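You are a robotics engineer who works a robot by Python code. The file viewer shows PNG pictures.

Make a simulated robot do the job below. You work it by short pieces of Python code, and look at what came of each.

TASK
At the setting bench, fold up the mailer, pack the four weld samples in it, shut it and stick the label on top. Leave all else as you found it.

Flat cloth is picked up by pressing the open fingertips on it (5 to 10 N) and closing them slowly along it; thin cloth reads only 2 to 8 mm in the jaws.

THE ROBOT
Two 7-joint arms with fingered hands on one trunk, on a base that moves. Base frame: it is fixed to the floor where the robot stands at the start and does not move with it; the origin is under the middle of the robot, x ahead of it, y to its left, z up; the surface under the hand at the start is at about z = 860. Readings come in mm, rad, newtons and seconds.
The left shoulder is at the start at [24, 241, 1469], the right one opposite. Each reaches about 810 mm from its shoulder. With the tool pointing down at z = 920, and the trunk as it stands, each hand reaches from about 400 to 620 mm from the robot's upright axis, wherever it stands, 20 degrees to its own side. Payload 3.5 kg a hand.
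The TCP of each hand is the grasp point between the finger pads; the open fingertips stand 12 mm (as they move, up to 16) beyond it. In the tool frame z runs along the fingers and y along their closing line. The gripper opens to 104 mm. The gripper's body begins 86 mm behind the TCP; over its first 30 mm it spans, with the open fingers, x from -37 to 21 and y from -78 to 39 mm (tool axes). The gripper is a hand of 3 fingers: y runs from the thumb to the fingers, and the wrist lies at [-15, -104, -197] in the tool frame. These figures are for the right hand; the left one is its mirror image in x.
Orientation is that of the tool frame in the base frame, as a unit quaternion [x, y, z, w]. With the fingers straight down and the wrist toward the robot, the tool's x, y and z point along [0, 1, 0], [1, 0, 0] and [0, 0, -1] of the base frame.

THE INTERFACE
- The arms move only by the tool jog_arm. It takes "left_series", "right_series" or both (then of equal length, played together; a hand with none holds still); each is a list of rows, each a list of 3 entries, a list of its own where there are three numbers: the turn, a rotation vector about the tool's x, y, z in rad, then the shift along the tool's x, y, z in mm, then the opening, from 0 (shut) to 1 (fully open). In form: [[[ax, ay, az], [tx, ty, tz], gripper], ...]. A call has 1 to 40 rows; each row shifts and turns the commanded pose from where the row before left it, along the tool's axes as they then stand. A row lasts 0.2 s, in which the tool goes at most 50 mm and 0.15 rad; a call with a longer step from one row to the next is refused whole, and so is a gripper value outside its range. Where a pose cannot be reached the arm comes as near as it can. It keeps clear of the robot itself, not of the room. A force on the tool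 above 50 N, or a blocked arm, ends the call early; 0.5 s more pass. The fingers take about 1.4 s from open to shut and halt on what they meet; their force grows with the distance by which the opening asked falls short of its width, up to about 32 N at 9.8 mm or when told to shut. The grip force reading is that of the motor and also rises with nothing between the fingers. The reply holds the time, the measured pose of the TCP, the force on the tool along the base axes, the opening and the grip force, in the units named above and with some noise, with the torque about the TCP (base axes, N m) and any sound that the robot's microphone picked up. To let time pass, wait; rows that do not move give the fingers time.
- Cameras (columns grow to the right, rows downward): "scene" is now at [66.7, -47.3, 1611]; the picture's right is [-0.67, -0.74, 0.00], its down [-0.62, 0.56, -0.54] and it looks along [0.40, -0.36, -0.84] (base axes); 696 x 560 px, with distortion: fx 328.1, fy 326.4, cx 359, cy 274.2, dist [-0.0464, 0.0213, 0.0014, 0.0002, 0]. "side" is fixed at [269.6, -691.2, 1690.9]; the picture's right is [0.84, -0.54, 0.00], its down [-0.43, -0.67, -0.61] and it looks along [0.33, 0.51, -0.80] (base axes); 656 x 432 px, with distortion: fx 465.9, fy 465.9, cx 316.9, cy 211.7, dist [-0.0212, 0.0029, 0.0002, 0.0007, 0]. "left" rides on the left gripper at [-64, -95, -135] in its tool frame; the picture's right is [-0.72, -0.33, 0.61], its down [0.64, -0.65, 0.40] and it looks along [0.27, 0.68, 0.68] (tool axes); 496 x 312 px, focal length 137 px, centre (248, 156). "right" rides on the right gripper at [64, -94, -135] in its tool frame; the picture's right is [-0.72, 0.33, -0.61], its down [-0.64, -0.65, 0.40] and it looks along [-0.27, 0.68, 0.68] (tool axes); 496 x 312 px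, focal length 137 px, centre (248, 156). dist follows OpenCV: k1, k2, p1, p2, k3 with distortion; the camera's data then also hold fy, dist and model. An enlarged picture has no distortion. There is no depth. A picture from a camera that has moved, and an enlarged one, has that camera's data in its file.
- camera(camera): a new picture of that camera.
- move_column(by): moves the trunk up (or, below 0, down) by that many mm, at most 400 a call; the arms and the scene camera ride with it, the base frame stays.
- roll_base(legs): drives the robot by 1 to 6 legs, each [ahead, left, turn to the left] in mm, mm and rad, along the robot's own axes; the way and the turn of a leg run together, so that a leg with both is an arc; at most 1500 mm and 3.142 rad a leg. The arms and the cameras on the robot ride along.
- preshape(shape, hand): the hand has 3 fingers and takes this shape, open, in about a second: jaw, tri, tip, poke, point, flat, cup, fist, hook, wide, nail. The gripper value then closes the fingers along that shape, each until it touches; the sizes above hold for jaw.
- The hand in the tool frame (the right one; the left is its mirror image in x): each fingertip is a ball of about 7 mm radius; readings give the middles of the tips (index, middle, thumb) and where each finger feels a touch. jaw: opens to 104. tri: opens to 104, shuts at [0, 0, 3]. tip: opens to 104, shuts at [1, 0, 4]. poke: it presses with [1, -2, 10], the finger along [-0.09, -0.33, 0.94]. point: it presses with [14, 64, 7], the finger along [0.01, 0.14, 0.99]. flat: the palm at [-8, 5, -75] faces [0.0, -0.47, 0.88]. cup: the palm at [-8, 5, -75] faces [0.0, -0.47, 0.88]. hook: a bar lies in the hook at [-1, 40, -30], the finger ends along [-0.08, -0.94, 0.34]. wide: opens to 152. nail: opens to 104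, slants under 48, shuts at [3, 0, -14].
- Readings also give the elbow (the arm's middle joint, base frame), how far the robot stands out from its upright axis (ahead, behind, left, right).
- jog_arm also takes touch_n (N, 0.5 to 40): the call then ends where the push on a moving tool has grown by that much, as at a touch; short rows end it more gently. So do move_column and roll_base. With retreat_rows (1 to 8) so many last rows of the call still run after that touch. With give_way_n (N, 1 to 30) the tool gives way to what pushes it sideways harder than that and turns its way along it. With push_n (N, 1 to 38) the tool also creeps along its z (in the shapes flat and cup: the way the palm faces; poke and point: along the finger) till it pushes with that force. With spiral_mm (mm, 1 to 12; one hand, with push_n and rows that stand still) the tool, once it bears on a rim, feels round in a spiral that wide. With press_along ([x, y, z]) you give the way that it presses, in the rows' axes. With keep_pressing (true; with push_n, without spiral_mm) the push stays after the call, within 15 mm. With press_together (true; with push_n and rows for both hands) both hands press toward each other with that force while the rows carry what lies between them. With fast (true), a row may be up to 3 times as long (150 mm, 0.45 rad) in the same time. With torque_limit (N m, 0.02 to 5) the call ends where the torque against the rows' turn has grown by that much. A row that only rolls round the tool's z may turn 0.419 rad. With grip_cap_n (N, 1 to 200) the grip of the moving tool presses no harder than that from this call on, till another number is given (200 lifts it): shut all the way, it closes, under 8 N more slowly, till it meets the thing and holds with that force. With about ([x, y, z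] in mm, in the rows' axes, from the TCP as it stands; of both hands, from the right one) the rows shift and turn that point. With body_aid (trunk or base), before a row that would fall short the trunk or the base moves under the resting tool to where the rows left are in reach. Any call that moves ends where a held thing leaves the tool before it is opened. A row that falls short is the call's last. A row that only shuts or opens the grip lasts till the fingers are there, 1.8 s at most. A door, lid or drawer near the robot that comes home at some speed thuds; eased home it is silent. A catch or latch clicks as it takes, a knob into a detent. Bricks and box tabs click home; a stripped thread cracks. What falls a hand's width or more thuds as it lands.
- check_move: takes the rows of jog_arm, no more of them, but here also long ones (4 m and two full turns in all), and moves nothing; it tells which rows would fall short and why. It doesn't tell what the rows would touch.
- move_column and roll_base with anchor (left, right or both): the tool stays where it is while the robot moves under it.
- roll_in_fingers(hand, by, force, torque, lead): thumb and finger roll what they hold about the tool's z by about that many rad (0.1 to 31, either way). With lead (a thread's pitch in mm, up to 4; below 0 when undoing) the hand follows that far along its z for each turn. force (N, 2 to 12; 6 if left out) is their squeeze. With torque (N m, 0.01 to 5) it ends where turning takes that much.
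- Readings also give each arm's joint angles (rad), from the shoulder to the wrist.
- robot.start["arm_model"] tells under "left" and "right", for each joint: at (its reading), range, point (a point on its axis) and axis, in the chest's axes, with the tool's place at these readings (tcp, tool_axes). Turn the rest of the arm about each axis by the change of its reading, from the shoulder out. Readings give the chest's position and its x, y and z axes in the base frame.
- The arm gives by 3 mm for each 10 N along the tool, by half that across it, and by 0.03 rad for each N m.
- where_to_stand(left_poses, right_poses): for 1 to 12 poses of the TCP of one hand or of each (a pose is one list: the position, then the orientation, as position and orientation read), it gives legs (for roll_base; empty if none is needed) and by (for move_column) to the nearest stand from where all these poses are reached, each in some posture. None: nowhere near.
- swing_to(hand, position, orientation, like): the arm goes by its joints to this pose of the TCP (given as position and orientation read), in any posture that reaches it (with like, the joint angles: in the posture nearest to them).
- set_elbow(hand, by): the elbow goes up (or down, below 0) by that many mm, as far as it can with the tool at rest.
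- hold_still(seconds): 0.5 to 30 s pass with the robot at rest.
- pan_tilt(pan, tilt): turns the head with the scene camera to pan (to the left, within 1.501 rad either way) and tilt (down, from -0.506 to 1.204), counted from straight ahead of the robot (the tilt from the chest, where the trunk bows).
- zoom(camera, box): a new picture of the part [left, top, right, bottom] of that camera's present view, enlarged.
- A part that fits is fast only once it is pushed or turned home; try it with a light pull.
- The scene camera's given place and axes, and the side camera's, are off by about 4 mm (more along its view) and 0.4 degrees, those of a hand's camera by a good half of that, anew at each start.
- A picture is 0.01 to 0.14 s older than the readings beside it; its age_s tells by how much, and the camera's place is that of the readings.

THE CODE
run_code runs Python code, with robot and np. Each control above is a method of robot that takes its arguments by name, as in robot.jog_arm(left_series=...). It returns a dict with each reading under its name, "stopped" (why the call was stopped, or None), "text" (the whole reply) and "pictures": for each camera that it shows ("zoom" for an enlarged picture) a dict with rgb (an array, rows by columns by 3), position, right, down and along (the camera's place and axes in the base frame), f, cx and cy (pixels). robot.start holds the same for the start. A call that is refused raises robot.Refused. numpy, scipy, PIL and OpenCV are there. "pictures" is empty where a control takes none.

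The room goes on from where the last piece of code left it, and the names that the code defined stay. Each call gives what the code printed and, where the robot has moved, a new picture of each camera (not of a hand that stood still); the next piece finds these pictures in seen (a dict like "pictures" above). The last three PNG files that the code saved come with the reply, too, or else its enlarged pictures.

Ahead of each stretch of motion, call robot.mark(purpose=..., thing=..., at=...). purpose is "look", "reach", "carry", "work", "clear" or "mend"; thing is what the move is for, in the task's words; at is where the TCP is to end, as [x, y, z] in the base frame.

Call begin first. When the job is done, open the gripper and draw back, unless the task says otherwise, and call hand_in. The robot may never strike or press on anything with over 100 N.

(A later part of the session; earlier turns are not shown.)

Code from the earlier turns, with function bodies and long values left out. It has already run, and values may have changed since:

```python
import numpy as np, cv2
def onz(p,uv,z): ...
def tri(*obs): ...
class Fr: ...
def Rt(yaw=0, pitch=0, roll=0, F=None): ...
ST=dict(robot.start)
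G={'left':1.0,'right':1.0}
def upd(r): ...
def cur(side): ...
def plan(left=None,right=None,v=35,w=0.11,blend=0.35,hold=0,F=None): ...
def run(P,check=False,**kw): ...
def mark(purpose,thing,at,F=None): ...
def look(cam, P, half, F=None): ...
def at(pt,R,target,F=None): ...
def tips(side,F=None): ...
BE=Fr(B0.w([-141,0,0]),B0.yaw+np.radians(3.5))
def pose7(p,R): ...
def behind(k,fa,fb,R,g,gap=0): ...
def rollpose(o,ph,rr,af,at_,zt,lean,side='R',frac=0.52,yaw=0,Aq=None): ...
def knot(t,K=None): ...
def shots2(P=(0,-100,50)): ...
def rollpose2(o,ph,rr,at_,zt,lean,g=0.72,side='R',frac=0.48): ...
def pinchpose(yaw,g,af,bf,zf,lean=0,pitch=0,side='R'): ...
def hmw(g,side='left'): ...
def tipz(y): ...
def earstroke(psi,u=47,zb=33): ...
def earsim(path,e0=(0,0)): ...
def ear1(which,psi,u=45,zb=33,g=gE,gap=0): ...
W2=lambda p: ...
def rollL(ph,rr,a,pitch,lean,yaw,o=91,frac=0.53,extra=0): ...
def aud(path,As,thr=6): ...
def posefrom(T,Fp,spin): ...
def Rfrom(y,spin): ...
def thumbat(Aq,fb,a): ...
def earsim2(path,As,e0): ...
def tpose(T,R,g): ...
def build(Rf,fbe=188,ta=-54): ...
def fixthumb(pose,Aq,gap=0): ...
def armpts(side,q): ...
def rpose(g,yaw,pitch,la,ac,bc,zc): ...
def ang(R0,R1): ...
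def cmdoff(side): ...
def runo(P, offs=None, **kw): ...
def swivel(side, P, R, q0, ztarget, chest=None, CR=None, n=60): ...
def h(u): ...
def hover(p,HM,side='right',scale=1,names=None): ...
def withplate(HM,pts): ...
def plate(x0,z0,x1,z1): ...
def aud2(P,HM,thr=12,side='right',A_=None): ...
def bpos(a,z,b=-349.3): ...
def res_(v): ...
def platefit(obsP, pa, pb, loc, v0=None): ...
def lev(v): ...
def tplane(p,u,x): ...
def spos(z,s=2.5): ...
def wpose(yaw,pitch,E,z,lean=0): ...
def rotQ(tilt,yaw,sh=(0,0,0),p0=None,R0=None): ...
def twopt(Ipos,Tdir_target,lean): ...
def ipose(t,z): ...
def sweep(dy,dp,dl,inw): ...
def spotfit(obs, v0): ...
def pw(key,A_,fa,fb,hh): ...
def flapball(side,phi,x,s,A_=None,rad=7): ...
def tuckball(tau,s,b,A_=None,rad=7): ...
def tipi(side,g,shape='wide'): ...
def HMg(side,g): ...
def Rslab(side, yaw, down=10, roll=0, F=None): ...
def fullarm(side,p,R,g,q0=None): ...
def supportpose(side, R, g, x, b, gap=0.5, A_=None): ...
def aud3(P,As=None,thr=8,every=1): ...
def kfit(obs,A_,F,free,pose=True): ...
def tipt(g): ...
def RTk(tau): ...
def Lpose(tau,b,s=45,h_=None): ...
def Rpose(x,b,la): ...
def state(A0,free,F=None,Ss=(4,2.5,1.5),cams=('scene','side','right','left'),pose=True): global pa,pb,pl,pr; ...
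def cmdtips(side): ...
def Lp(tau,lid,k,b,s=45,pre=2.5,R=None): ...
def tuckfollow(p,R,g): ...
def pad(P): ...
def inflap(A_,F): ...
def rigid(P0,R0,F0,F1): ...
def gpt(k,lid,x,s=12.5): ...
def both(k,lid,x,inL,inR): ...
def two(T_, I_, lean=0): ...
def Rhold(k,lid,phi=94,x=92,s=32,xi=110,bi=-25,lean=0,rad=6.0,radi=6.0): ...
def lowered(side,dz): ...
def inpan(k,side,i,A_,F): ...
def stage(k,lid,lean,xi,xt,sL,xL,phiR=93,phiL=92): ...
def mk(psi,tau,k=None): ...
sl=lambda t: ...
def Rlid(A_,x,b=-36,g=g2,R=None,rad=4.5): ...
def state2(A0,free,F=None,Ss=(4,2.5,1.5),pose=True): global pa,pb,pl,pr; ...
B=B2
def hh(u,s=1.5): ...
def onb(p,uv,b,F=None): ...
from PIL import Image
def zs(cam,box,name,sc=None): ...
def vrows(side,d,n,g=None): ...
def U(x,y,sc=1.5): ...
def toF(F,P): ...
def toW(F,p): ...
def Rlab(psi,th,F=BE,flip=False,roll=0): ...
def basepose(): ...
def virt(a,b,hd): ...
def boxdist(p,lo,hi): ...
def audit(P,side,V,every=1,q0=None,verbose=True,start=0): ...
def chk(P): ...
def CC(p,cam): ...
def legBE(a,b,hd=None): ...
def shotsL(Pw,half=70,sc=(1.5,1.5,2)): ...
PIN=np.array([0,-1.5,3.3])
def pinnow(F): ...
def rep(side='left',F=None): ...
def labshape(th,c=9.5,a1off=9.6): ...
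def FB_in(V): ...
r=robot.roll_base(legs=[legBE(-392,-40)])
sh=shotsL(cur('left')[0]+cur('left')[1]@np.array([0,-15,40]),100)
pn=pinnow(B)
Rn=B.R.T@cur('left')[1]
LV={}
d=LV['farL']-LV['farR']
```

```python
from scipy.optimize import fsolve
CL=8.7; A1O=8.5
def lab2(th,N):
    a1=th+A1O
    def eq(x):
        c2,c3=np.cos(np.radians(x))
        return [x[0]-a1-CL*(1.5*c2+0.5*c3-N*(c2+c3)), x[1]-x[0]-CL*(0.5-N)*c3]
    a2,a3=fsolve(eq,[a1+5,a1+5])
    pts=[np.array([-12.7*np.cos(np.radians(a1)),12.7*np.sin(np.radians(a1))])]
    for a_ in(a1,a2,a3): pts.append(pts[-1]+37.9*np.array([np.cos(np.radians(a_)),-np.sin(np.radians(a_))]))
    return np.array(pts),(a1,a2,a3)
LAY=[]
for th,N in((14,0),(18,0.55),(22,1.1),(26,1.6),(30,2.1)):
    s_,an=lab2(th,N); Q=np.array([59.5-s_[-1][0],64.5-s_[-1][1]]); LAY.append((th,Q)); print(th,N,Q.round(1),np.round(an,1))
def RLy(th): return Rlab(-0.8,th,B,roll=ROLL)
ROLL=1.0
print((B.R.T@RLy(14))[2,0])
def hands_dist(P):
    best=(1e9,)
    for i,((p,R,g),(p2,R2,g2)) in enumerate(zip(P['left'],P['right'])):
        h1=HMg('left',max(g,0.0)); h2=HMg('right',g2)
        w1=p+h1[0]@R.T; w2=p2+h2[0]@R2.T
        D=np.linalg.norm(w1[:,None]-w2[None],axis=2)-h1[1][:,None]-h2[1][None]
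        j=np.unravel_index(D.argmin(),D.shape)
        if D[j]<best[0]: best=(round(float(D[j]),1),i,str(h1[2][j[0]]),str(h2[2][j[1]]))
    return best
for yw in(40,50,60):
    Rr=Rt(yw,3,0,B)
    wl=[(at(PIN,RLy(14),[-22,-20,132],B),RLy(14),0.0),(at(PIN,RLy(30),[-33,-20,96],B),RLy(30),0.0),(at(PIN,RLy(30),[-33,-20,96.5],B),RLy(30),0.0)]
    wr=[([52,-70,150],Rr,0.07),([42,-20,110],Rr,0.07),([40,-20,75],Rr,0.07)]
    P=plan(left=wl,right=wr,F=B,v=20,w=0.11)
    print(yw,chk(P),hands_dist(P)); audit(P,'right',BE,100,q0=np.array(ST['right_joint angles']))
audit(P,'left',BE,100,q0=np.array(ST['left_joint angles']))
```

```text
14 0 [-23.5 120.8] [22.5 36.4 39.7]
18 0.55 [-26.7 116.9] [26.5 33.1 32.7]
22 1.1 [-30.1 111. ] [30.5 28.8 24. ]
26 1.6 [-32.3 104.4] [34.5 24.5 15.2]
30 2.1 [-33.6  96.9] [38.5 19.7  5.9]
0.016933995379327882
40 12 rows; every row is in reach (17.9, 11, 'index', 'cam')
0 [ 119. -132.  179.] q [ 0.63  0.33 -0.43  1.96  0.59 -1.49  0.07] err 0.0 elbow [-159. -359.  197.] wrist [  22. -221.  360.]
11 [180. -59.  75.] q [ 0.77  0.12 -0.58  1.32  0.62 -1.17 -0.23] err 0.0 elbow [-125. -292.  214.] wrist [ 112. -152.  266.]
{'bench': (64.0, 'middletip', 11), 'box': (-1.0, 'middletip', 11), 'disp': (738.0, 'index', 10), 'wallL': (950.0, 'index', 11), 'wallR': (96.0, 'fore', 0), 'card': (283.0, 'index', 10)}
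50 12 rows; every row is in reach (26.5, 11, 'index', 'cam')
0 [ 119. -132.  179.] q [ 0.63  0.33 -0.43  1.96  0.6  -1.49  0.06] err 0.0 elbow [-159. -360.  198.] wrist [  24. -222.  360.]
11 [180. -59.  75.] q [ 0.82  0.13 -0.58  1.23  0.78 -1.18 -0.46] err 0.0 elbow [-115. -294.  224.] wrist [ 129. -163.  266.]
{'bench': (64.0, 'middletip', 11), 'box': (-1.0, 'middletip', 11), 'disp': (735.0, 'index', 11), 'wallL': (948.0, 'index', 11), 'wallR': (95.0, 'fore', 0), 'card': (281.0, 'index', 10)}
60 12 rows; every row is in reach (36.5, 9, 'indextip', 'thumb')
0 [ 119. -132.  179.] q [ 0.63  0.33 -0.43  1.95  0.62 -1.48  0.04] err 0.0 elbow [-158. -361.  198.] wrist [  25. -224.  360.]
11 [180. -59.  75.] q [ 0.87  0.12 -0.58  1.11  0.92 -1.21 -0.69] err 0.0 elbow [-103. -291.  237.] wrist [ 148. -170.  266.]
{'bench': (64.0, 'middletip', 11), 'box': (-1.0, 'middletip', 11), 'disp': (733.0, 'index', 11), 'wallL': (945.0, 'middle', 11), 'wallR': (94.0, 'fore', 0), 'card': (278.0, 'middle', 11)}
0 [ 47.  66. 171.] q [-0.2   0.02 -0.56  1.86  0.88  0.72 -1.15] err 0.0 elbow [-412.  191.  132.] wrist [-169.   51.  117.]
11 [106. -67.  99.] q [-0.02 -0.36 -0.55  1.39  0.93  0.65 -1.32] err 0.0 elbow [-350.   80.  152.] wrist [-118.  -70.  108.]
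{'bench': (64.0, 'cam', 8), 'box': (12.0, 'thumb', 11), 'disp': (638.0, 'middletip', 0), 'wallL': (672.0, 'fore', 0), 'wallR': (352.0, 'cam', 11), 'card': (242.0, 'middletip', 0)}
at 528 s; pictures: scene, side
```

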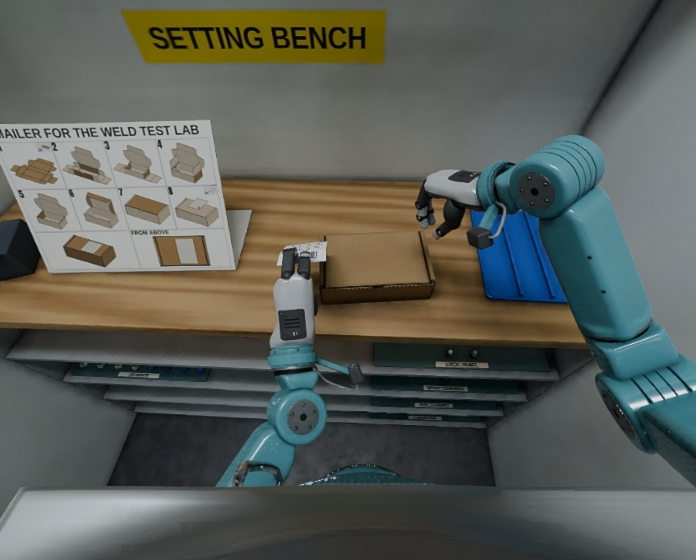

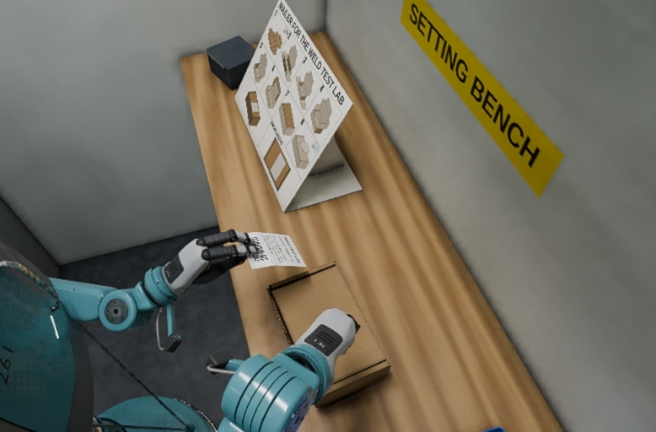

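```python
RrP=Rt(60,3,0,B)
wl=[(at(PIN,RLy(14),[-35,10,146],B),RLy(14),0.0),(at(PIN,RLy(14),[-23,-19,131],B),RLy(14),0.0)]
wr=[([52,-75,150],RrP,0.07)]
P=plan(left=wl,right=wr,F=B,v=17,w=0.09,hold=2)
print(len(P['left']),hands_dist(P))
mark('carry','label',wl[-1][0],B)
r=run(P)
rep('left',B); print(toF(B,cur('right')[0]))
def shots4(Pb,half=90,cams=('scene','side','right')):
    out={}
    for cam,nm in zip(cams,'abc'):
        try:
            p=look(cam,Pb,half,B); out[cam]=p; s=2 if cam in('left','right') else 1.5
            im=Image.fromarray(p['rgb']); im.resize((int(im.width*s),int(im.height*s)),Image.LANCZOS).save(nm+'.png')
        except Exception as e: print(cam,e)
    return out
sh=shots4([10,-20,80],90)
```

```text
13 (67.6, 10, 'indextip', 'indextip')
None pin [-24.  -18.8 132. ] F [ 0.2  0.6 -0.5] mean [-0.25 -0.05  0.11] grip 6.9 0.0 [[-6.8, -1.3, 2.6], [10.9, -1.0, 4.2], [0.7, -2.6, 2.7]] [[-5.9, 3.5, 4.0], [11.5, 4.3, 4.7], [-0.5, -6.9, 2.3]]
[ 52.9018 -75.135  147.9   ]
at 531 s; pictures: scene, right, left, side, a.png, b.png, c.png
```

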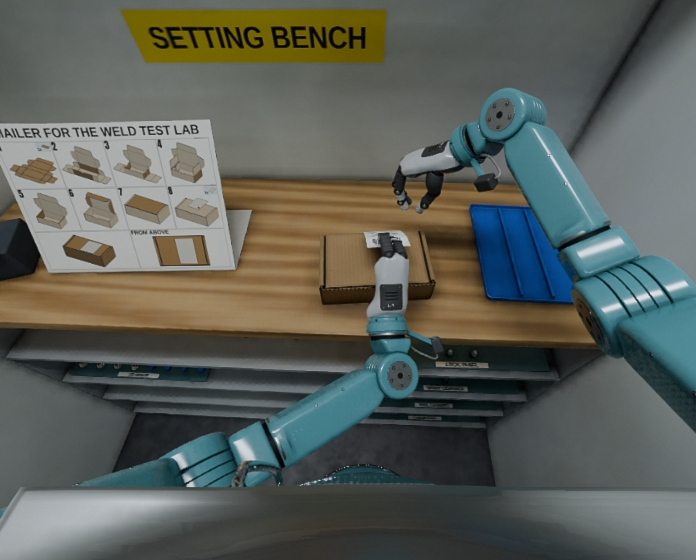

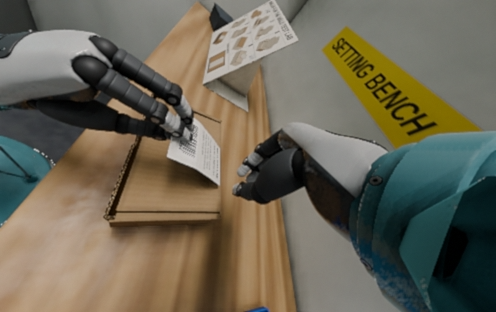

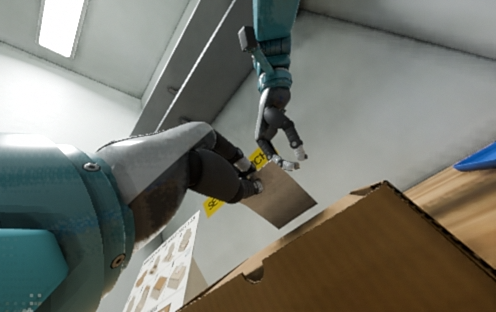

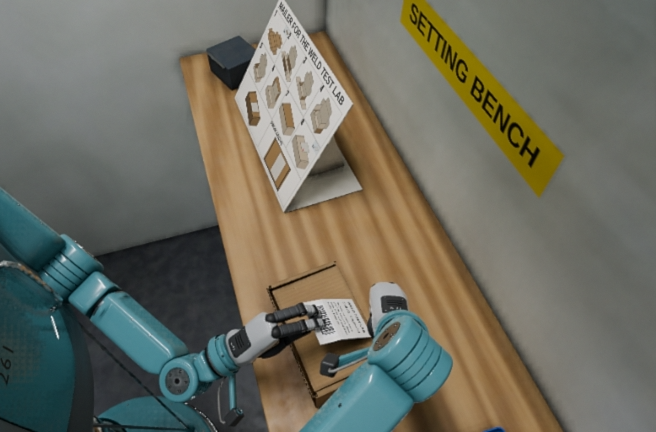

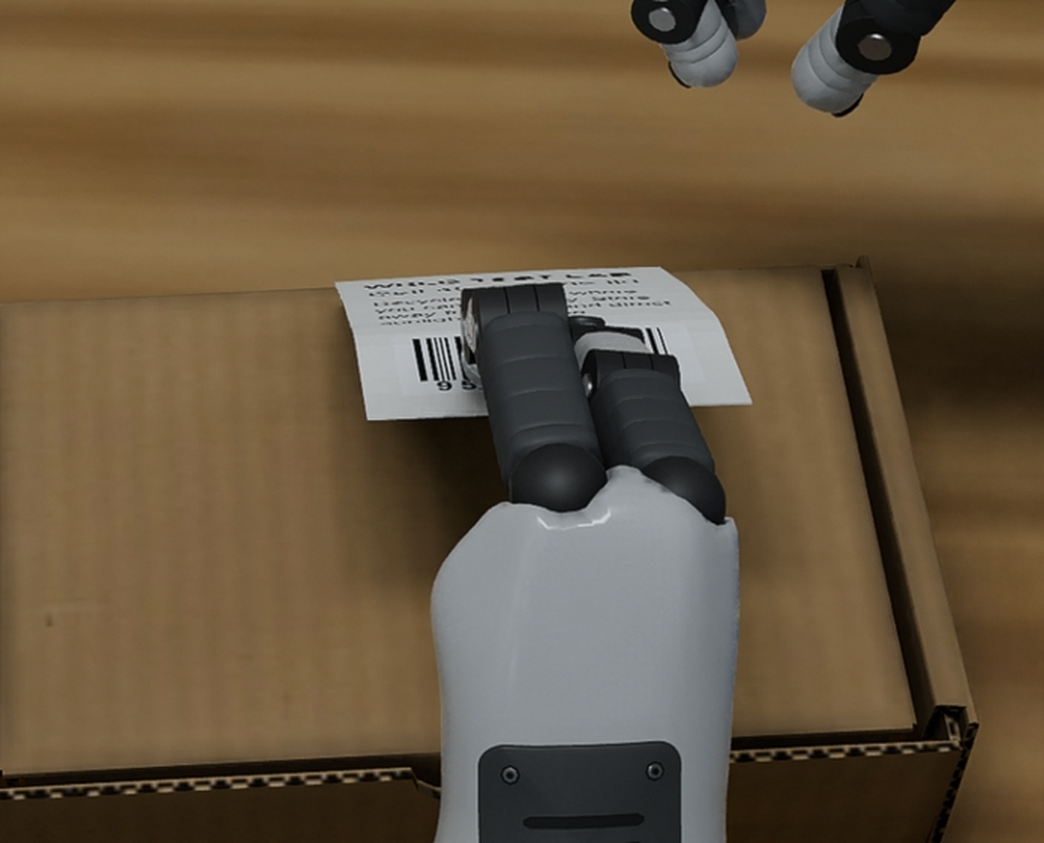

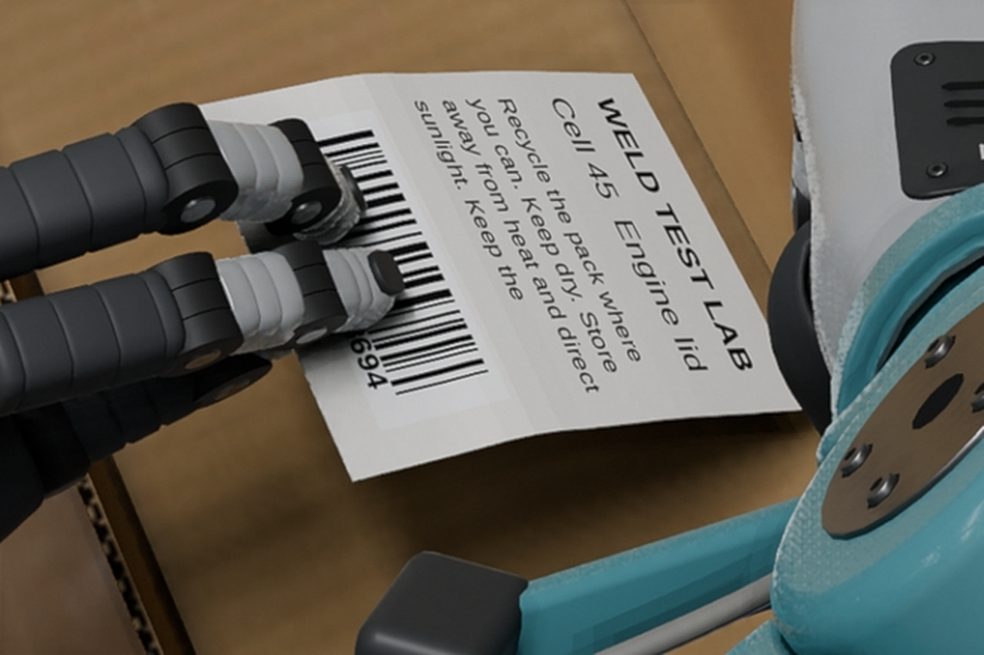

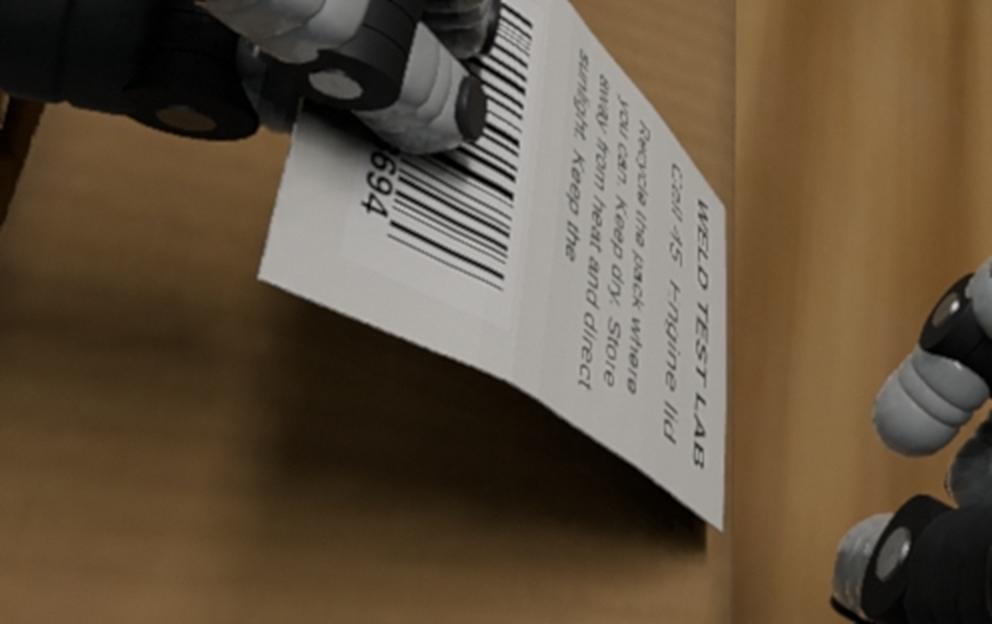

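```python
for nm,q1,q2,q3 in (('farL',(335,282),(633,74),(724,208)),('farR',(660,267),(800,411),(723,531)),('nearR',(751,404),(352,481),(258,279))):
    ob=[(sh['scene'],U(*q1)),(sh['side'],U(*q2))]
    t=tri(*ob); print(nm,toF(B,t[0]).round(1),t[1],end='  ')
    t=tri(*ob,(sh['right'],U(*q3,2))); print(toF(B,t[0]).round(1),t[1])
print('hinge scene',[toF(B,onz(sh['scene'],U(*q),924.3)).round(1) for q in[(20,303),(300,290),(700,272),(820,267)]])
print('hinge side',[toF(B,onz(sh['side'],U(*q),924.3)).round(1) for q in[(622,0),(700,140),(770,268)]])
print('hinge right',[toF(B,onz(sh['right'],U(*q,2),924.3)).round(1) for q in[(737,20),(734,300),(732,600)]])
print('front scene',[toF(B,onz(sh['scene'],U(*q),920)).round(1) for q in[(5,773),(400,752),(912,724)]])
```

```text
farL [59.6 17.7 75.4] [0.1 0.1]  [58.3 17.9 77.8] [0.5 1.4 1.4]
farR [ 56.6 -58.   77.3] [0.4 0.4]  [ 56.3 -57.5  78.8] [0.5 1.3 1.5]
nearR [-36.2 -57.1 136.5] [0.2 0.2]  [-36.8 -56.6 138.3] [0.8 1.1 1.4]
hinge scene [array([69. , 91.9, 64.3]), array([68.2, 25.5, 64.3]), array([ 66.9, -69.9,  64.3]), array([ 66.4, -98.7,  64.3])]
hinge side [array([68.2, 38. , 64.3]), array([68.4,  3.9, 64.3]), array([ 68.4, -26. ,  64.3])]
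hinge right [array([69.8, 90.6, 64.3]), array([68.3,  4.9, 64.3]), array([ 67.4, -64.8,  64.3])]
front scene [array([-61.7,  96.8,  60. ]), array([-62.4,  13. ,  60. ]), array([-63.1, -96.6,  60. ])]
at 531 s; pictures: none, as the robot has not moved
```

```python
def RLy(th): return Rlab(-0.3,th,B,roll=ROLL)
wl=[(at(PIN,RLy(th),[Q[0]+(0.8 if th<20 else 0.3),-19.5,Q[1]-0.5],B),RLy(th),0.0) for th,Q in LAY]
wr=[([43,-22,104],RrP,0.07)]
P=plan(left=wl,right=wr,F=B,v=6,w=0.035,hold=2)
print(len(P['left']),hands_dist(P),chk(P))
mark('carry','label',wl[-1][0],B)
r=run(P)
rep('left',B); print(toF(B,cur('right')[0]),ST['right_wrist_force'])
sh=shots4([10,-20,70],90)
```

```text
16 (46.8, 15, 'index', 'thumb') 16 rows; every row is in reach
None pin [-33.8 -18.8  95.7] F [-0.1  0.8 -1.3] mean [-0.49  0.22 -0.04] grip 7.0 0.0 [[-7.4, -1.9, 4.1], [11.1, -1.8, 4.6], [-0.3, -1.6, 3.3]] [[-5.9, 3.5, 4.0], [11.5, 4.3, 4.7], [0.6, -7.5, 1.2]]
[ 42.0531 -21.264  105.8   ] [-0.7, 0.6, 0.8]
at 534 s; pictures: scene, right, left, side, a.png, b.png, c.png
```

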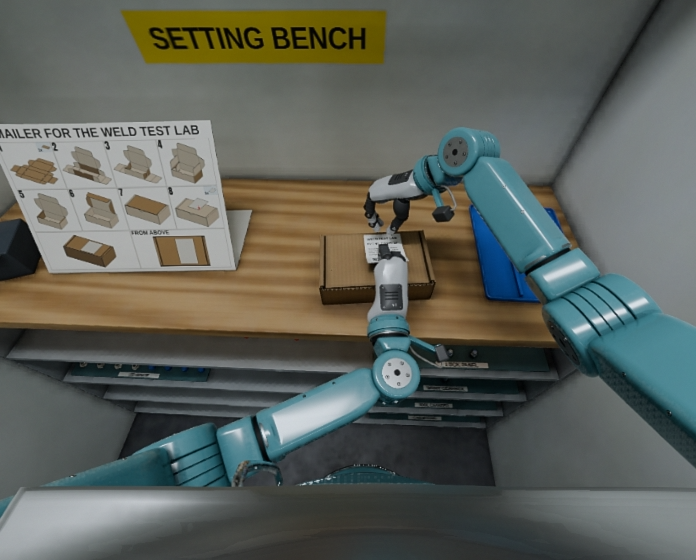

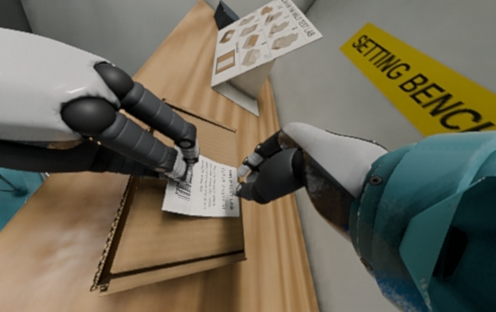

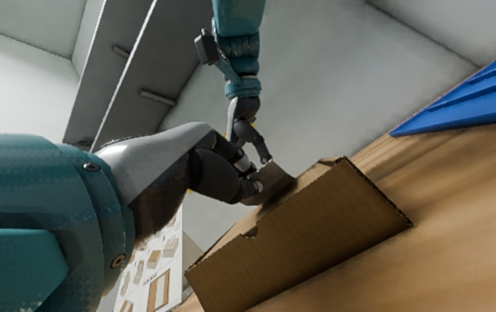

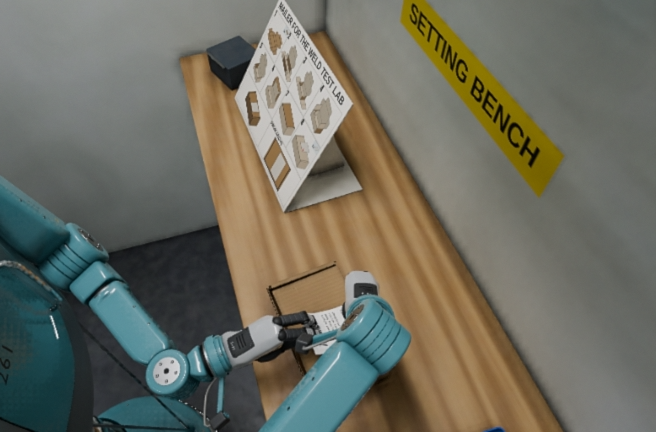

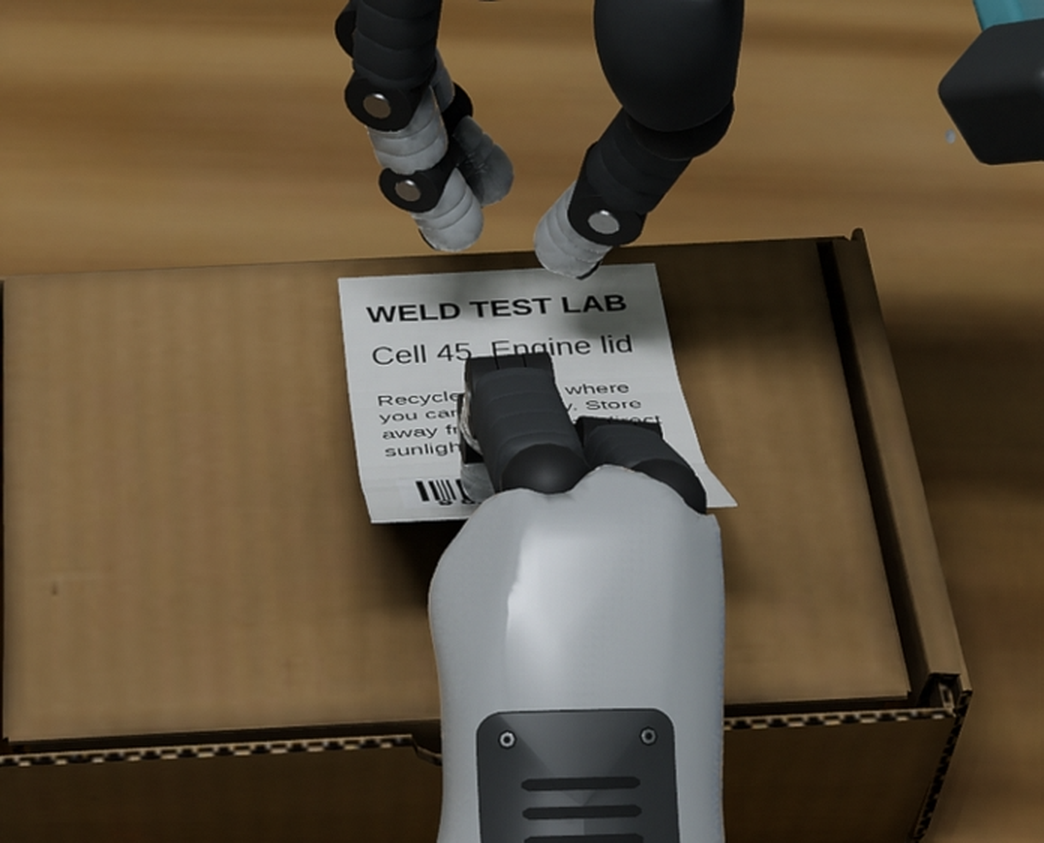

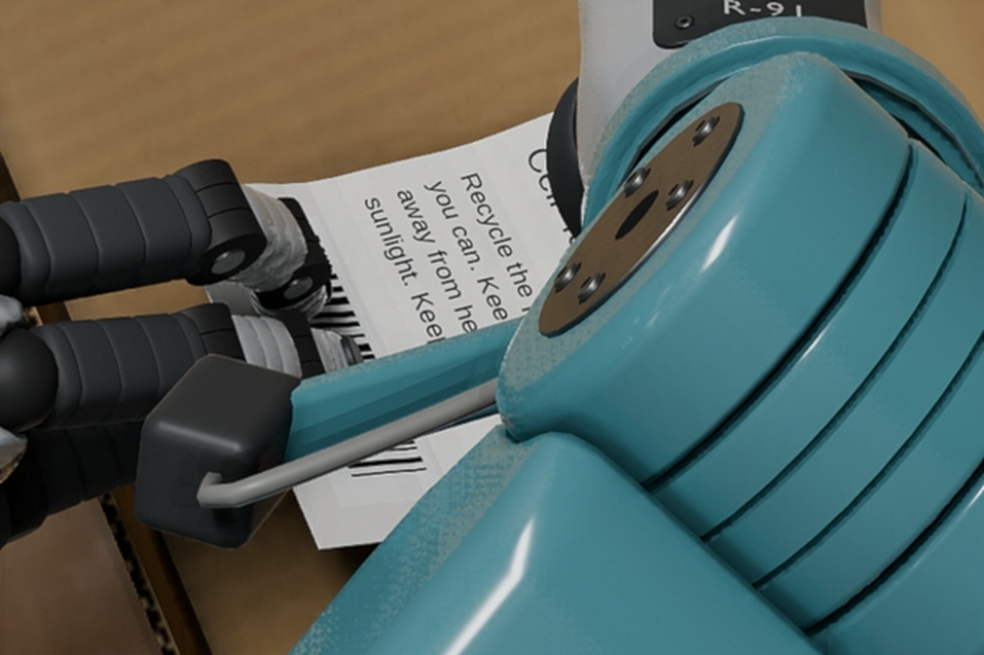

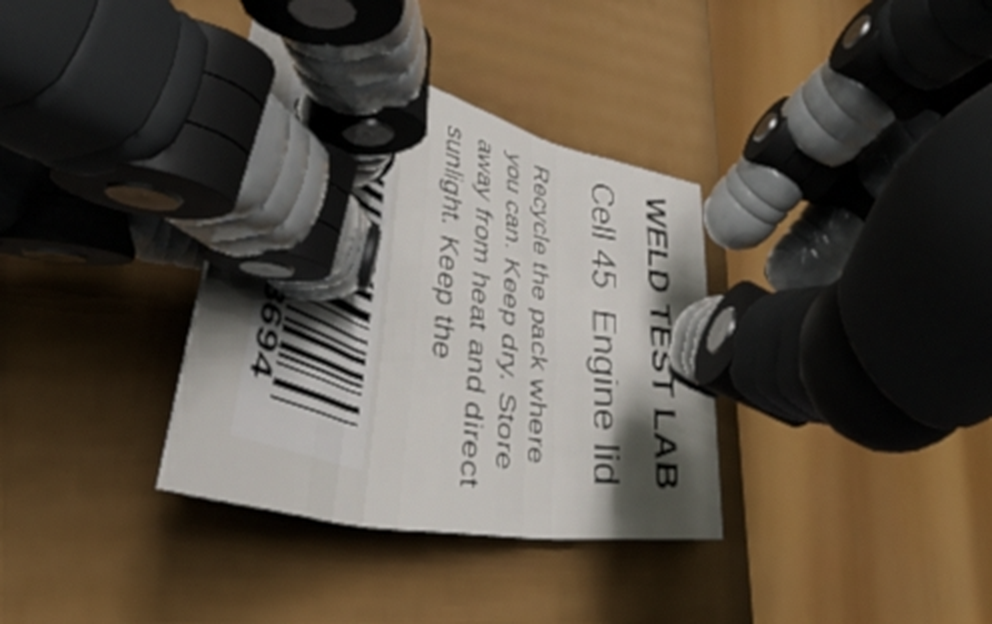

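```python
print([toF(B,onz(sh['scene'],U(*q),924.5)).round(1) for q in[(338,278),(655,263)]])
print(tips('right',B))
P=plan(right=[([38.5,-21,84],RrP,0.07),([38.5,-21,76.5],RrP,0.07)],F=B,v=7,w=0.05)
mark('work','label',[38.5,-21,74],B)
r=run(P); print(toF(B,cur('right')[0]),ST['right_wrist_force'])
rows=vrows('right',[0,0,0],8)
dn=(cur('right')[1].T@np.array([0,0,-1.])).tolist()
r=robot.jog_arm(right_series=rows,push_n=7,press_along=dn,keep_pressing=True); upd(r)
print(r['stopped'],r.get('right_mean force'),r.get('right_touch'),r.get('heard'),toF(B,cur('right')[0]))
print(tips('right',B)); rep('left',B)
sh=shots4([10,-20,70],90,('scene','left','right'))
```

```text
[array([62.4, 17.2, 64.5]), array([ 61.5, -58.9,  64.5])]
[[ 42.4  -8.1 102.7]
 [ 57.7 -15.7 102.4]
 [ 35.7 -32.3 102.3]]
[ 38.2616 -22.2615  79.4   ] [-1.1, -0.6, 7.5]
None [-1.13, -1.43, 6.68] [None, None, [4.0, -17.2, 11.9]] None [ 38.876  -21.6594  77.4   ]
[[ 39.3  -8.5  74.1]
 [ 54.5 -16.1  74.1]
 [ 32.6 -33.3  73.6]]
None pin [-33.6 -18.9  96. ] F [ 0.9 -0.2 -1.4] mean [ 1.05  0.03 -0.39] grip 6.9 0.0 [[-7.7, -0.8, 3.3], [10.6, -0.9, 3.7], [-0.2, -1.7, 3.2]] [[-5.9, 3.5, 4.0], [11.5, 4.3, 4.7], [0.6, -7.5, 1.2]]
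at 538 s; pictures: scene, right, side, a.png, b.png, c.png
```

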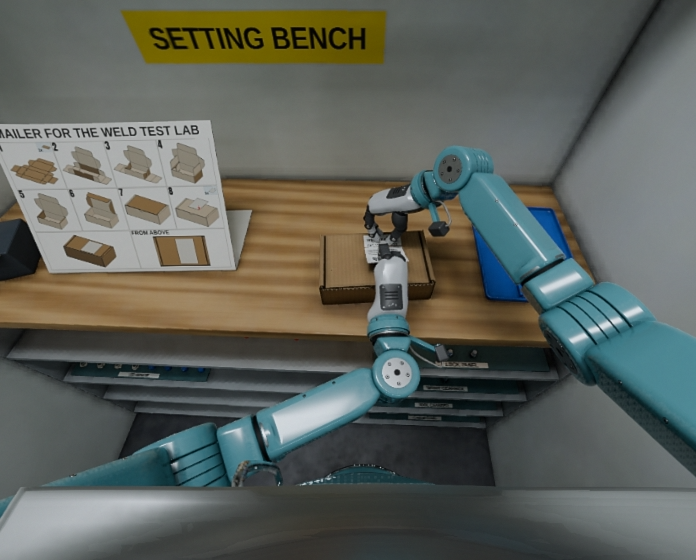

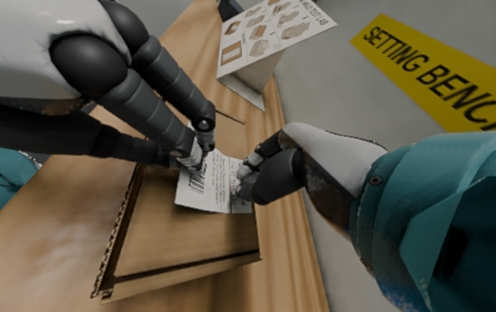

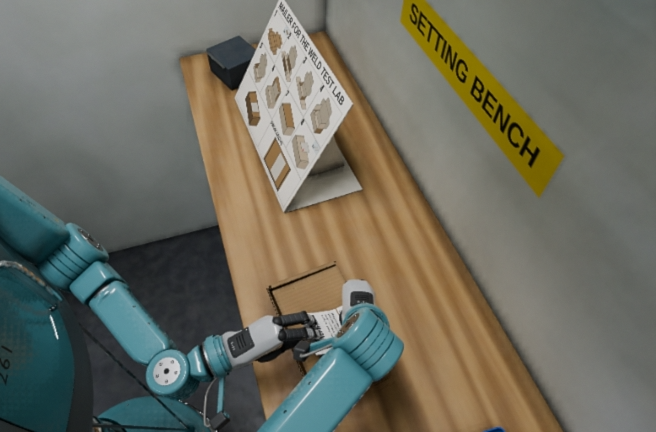

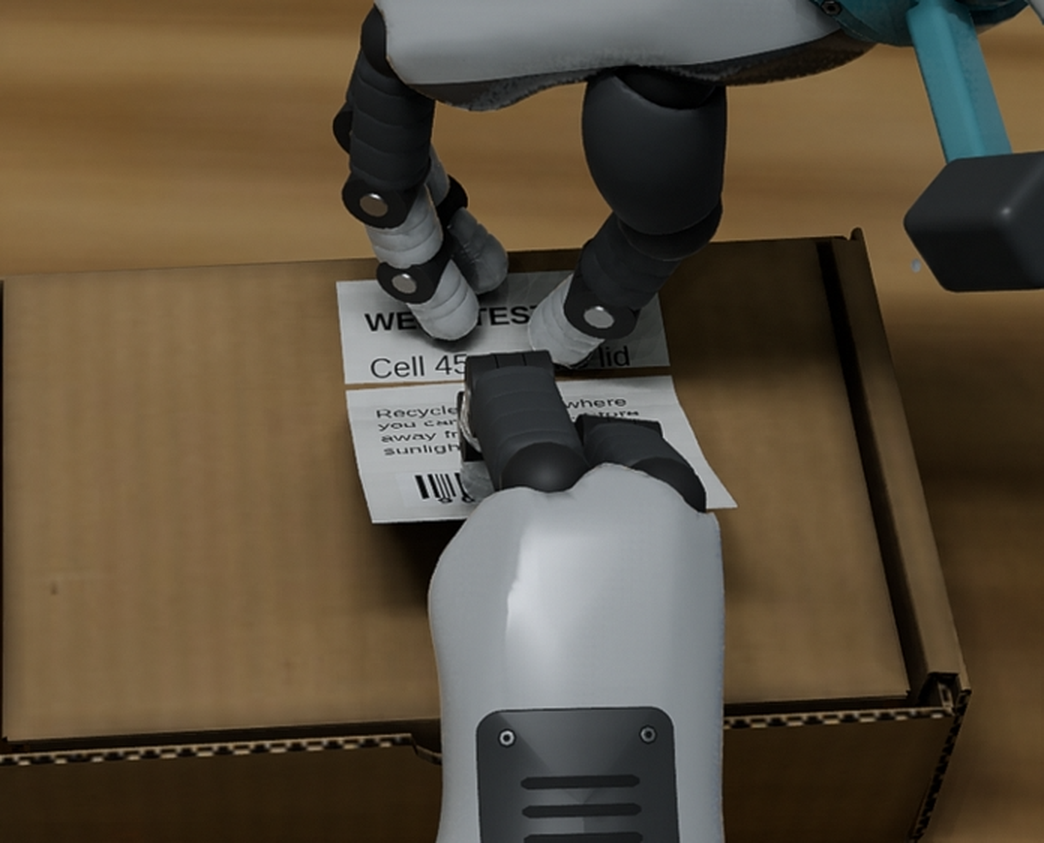

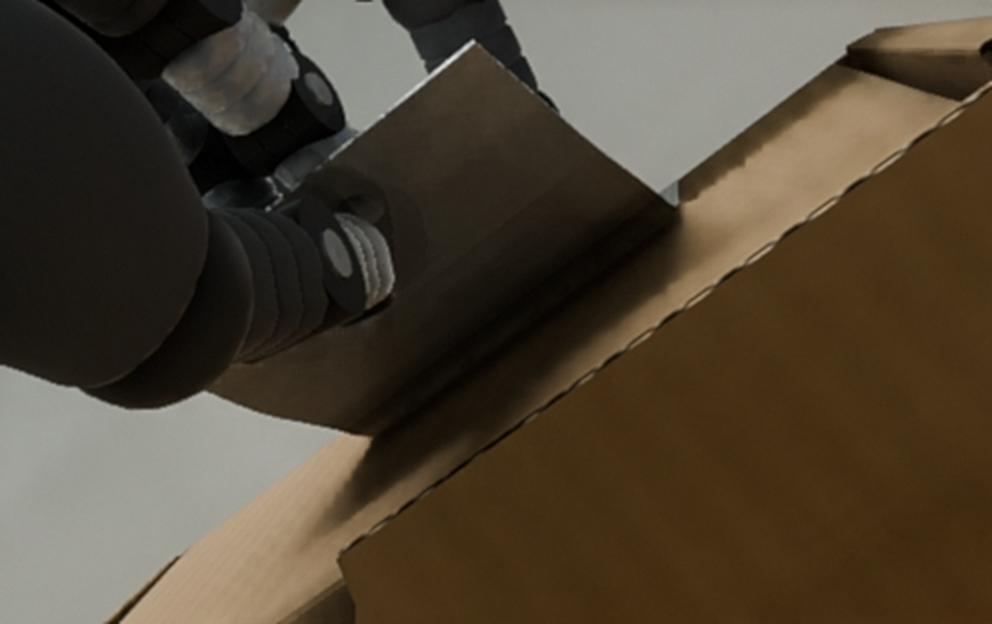

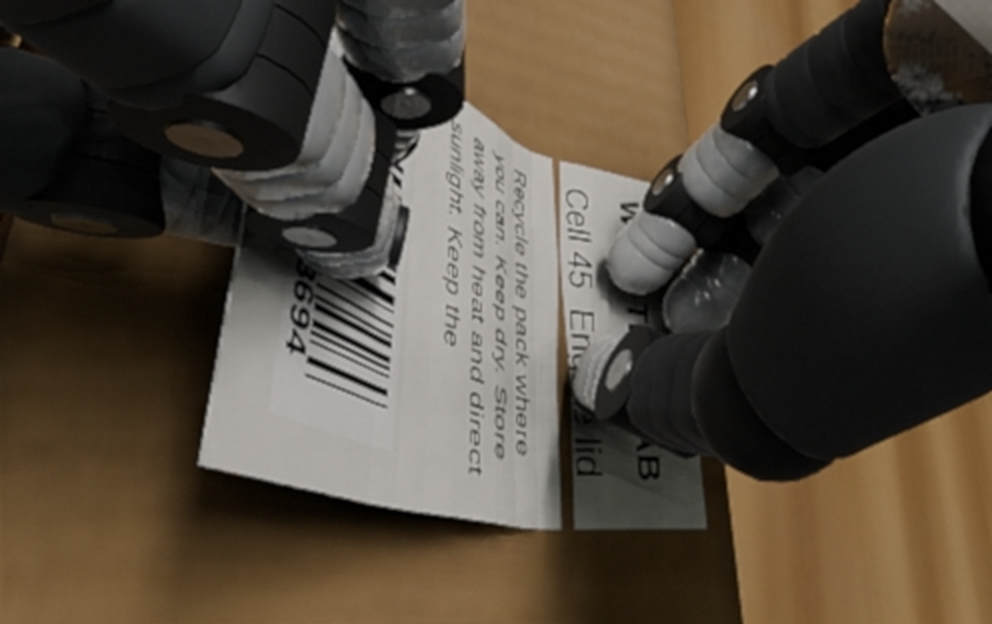

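```python
R_=RLy(30); gO=0.09
p0=toF(B,cur('left')[0])
wl=[(p0+[-1,0,0.5],R_,gO),(p0+[-1.2,0,0.5],R_,gO)]
back=np.array([-1,0,0.12])
mark('clear','label',p0+back*75+[0,0,12],B)
rows=vrows('left',[0,0,0],2,g=gO)+vrows('left',B.R@(back*12),2,g=gO)+vrows('left',B.R@(back*18),2,g=gO)+vrows('left',B.R@(back*45+[0,0,12]),3,g=gO)+vrows('left',[0,0,0],2,g=gO)
r=robot.jog_arm(left_series=rows); upd(r); G['left']=gO
print(r['stopped']); rep('left',B); print(r.get('right_mean force'),r['right_wrist_force'],r.get('right_touch'),r.get('heard'),r.get('right_still pressing with'))
sh=shots4([0,-20,70],90,('scene','left','right'))
```

```text
None
None pin [-108.8  -19.6  117. ] F [ 0.8 -0.5 -0.5] mean [-0.17 -0.29  0.08] grip 0.1 16.5 [[-7.7, -0.8, 3.3], [10.6, -0.9, 3.7], [-0.2, -1.7, 3.2]] [[-5.8, 14.5, 3.7], [10.6, 13.8, 5.0], [-0.5, -14.9, 2.0]]
[-1.02, 1.88, 7.3] [-1.0, 3.5, 7.1] [None, None, [4.1, -14.4, 12.4]] None 7
at 541 s; pictures: scene, left, side, a.png, b.png, c.png
```

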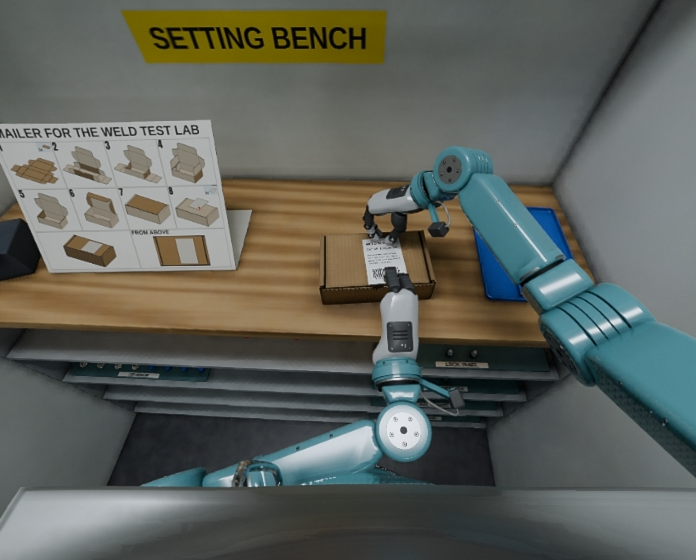

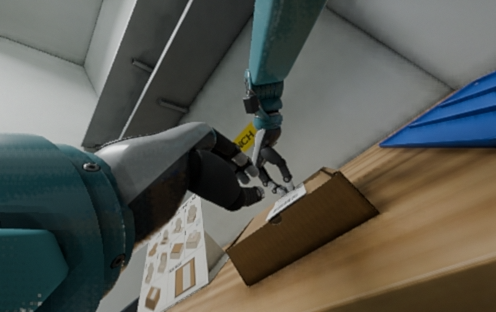

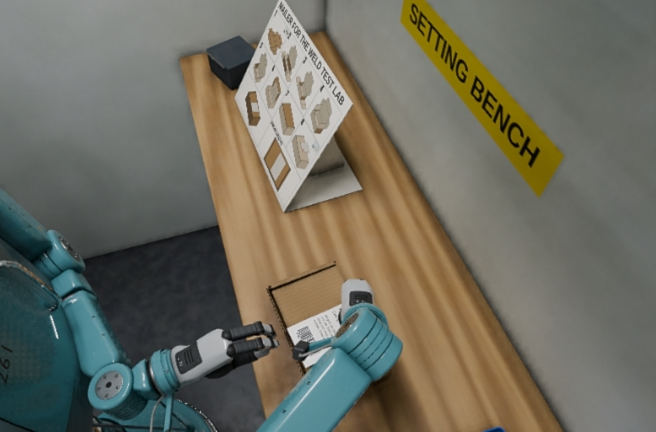

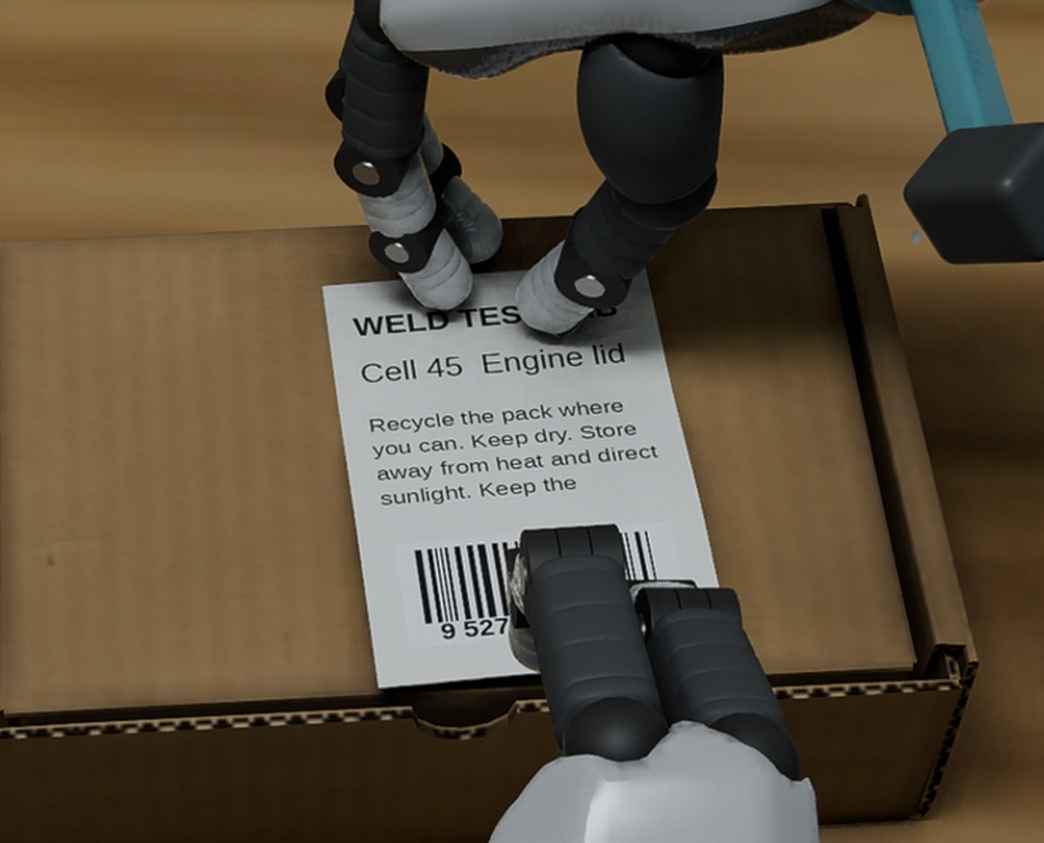

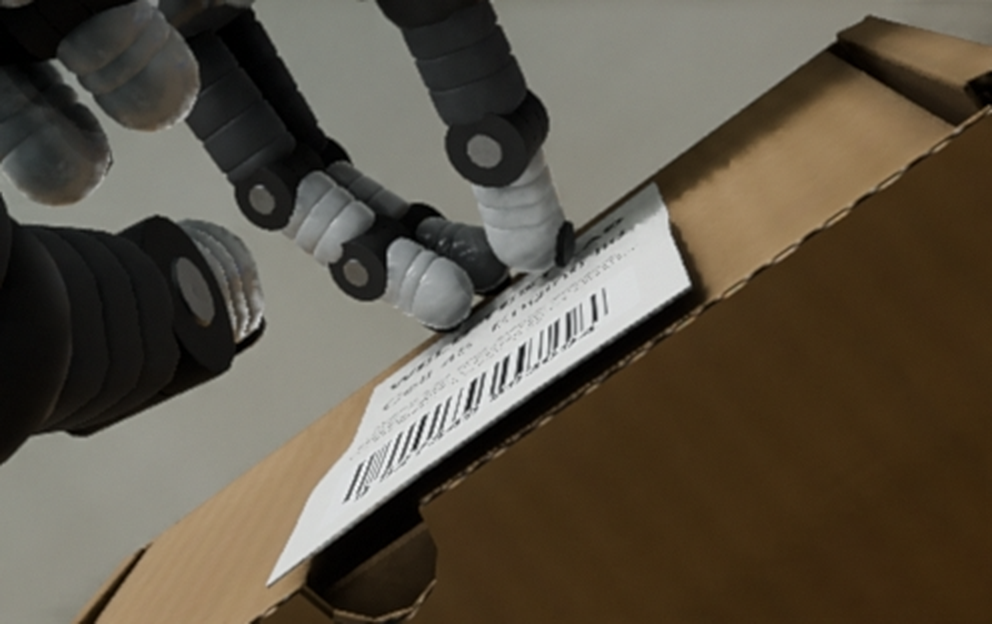

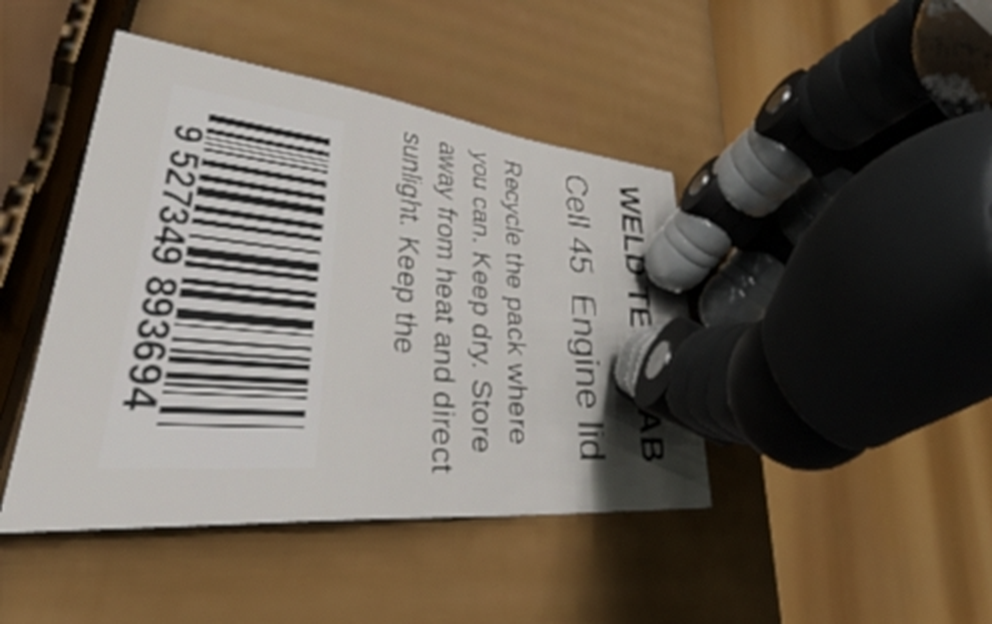

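```python
for nm,q1,q2,q3 in (('farL',(322,286),(672,172),(373,392)),('farR',(646,267),(711,507),(655,183)),('nearL',(378,688),(115,30),(267,585))):
    t=tri((sh['scene'],U(*q1)),(sh['left'],U(*q3,2))); print(nm,toF(B,t[0]).round(1),t[1],end='  ')
    t=tri((sh['scene'],U(*q1)),(sh['right'],U(*q2,2))); print(toF(B,t[0]).round(1),t[1])
print([toF(B,onz(sh['scene'],U(*q),924.3)).round(1) for q in[(322,286),(646,267)]])
print('hinge scene',[toF(B,onz(sh['scene'],U(*q),924.3)).round(1) for q in[(20,243),(300,229),(720,210),(820,206)]])
print('front scene',[toF(B,onz(sh['scene'],U(*q),920)).round(1) for q in[(5,712),(350,695),(912,667)]])
print(tips('right',B),toF(B,cur('right')[0]))
print(r['text'])
s2=shots4([-45,-20,65],60,('side','left','scene'))
```

```text
farL [47.5 22.3 66. ] [0.6 0.6]  [45.3 22.  69. ] [0.1 0.1]
farR [ 48.2 -54.1  66. ] [0.1 0.1]  [ 45.5 -53.3  70.2] [0.9 0.9]
nearL [-66.1  18.2  66.6] [0. 0.]  [-66.9  18.5  68.2] [0.4 0.4]
[array([49.4, 21.7, 64.3]), array([ 49.8, -54.6,  64.3])]
hinge scene [array([68.3, 92.1, 64.3]), array([67.9, 25.6, 64.3]), array([ 66.6, -74.7,  64.3]), array([ 66.1, -98.6,  64.3])]
front scene [array([-62.1,  97. ,  60. ]), array([-63.1,  23.8,  60. ]), array([-64.5, -96.4,  60. ])]
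[[ 38.9  -5.7  74.5]
 [ 54.2 -13.3  74.4]
 [ 32.9 -28.9  73.9]] [ 38.5425 -18.8775  77.7   ]
time_s: 541.1
left_position: [353.3, -421.6, 979.9]
left_orientation: [0.666, 0.553, 0.325, 0.38]
left_wrist_force: [0.7, -0.6, -0.5]
left_mean force: [-0.21, -0.26, 0.08]
left_wrist_torque: [-0.05, 0.0, -0.03]
left_gripper_width: 16.5
left_grip_force: 0.1
left_shape: wide
left_fingertips: [[-5.8, 14.5, 3.7], [10.6, 13.8, 5.0], [-0.5, -14.9, 2.0]]
left_joint angles: [0.225, 0.016, -1.232, 1.621, 1.623, 1.279, -1.637]
left_elbow: [102.1, -91.6, 992.8]
right_position: [501.1, -444.0, 937.7]
right_orientation: [0.331, 0.943, 0.025, 0.011]
right_wrist_force: [-1.0, 3.5, 7.1]
right_mean force: [-1.02, 1.88, 7.3]
right_still pressing with: 7
right_wrist_torque: [-0.06, 0.06, -0.01]
right_gripper_width: 10.7
right_grip_force: 0.1
right_shape: wide
right_fingertips: [[6.2, 11.4, 3.8], [-10.8, 12.4, 4.0], [-0.1, -11.7, 3.2]]
right_touch: [-, -, [4.1, -14.4, 12.4]]
right_joint angles: [0.867, 0.119, -0.574, 1.129, 0.916, -1.22, -0.688]
right_elbow: [167.3, -594.9, 1094.7]
left joints allow a turn about the tool's z of: [1.396, -0.175]
trunk travel left (down, up): [-385.0, 369.0]
robot x, y, heading: [-46.3, -278.5, -0.221]
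stands out: [608.0, 240.0, 302.0, 332.0]
chest position: [-20.7, -286.6, 1290.6]
chest axes: [[0.9727, -0.2215, -0.069], [0.222, 0.9751, -0.0003], [0.0674, -0.015, 0.9976]]
head pan, tilt: [0.002, 0.949]
at 541 s; pictures: a.png, b.png, c.png
```

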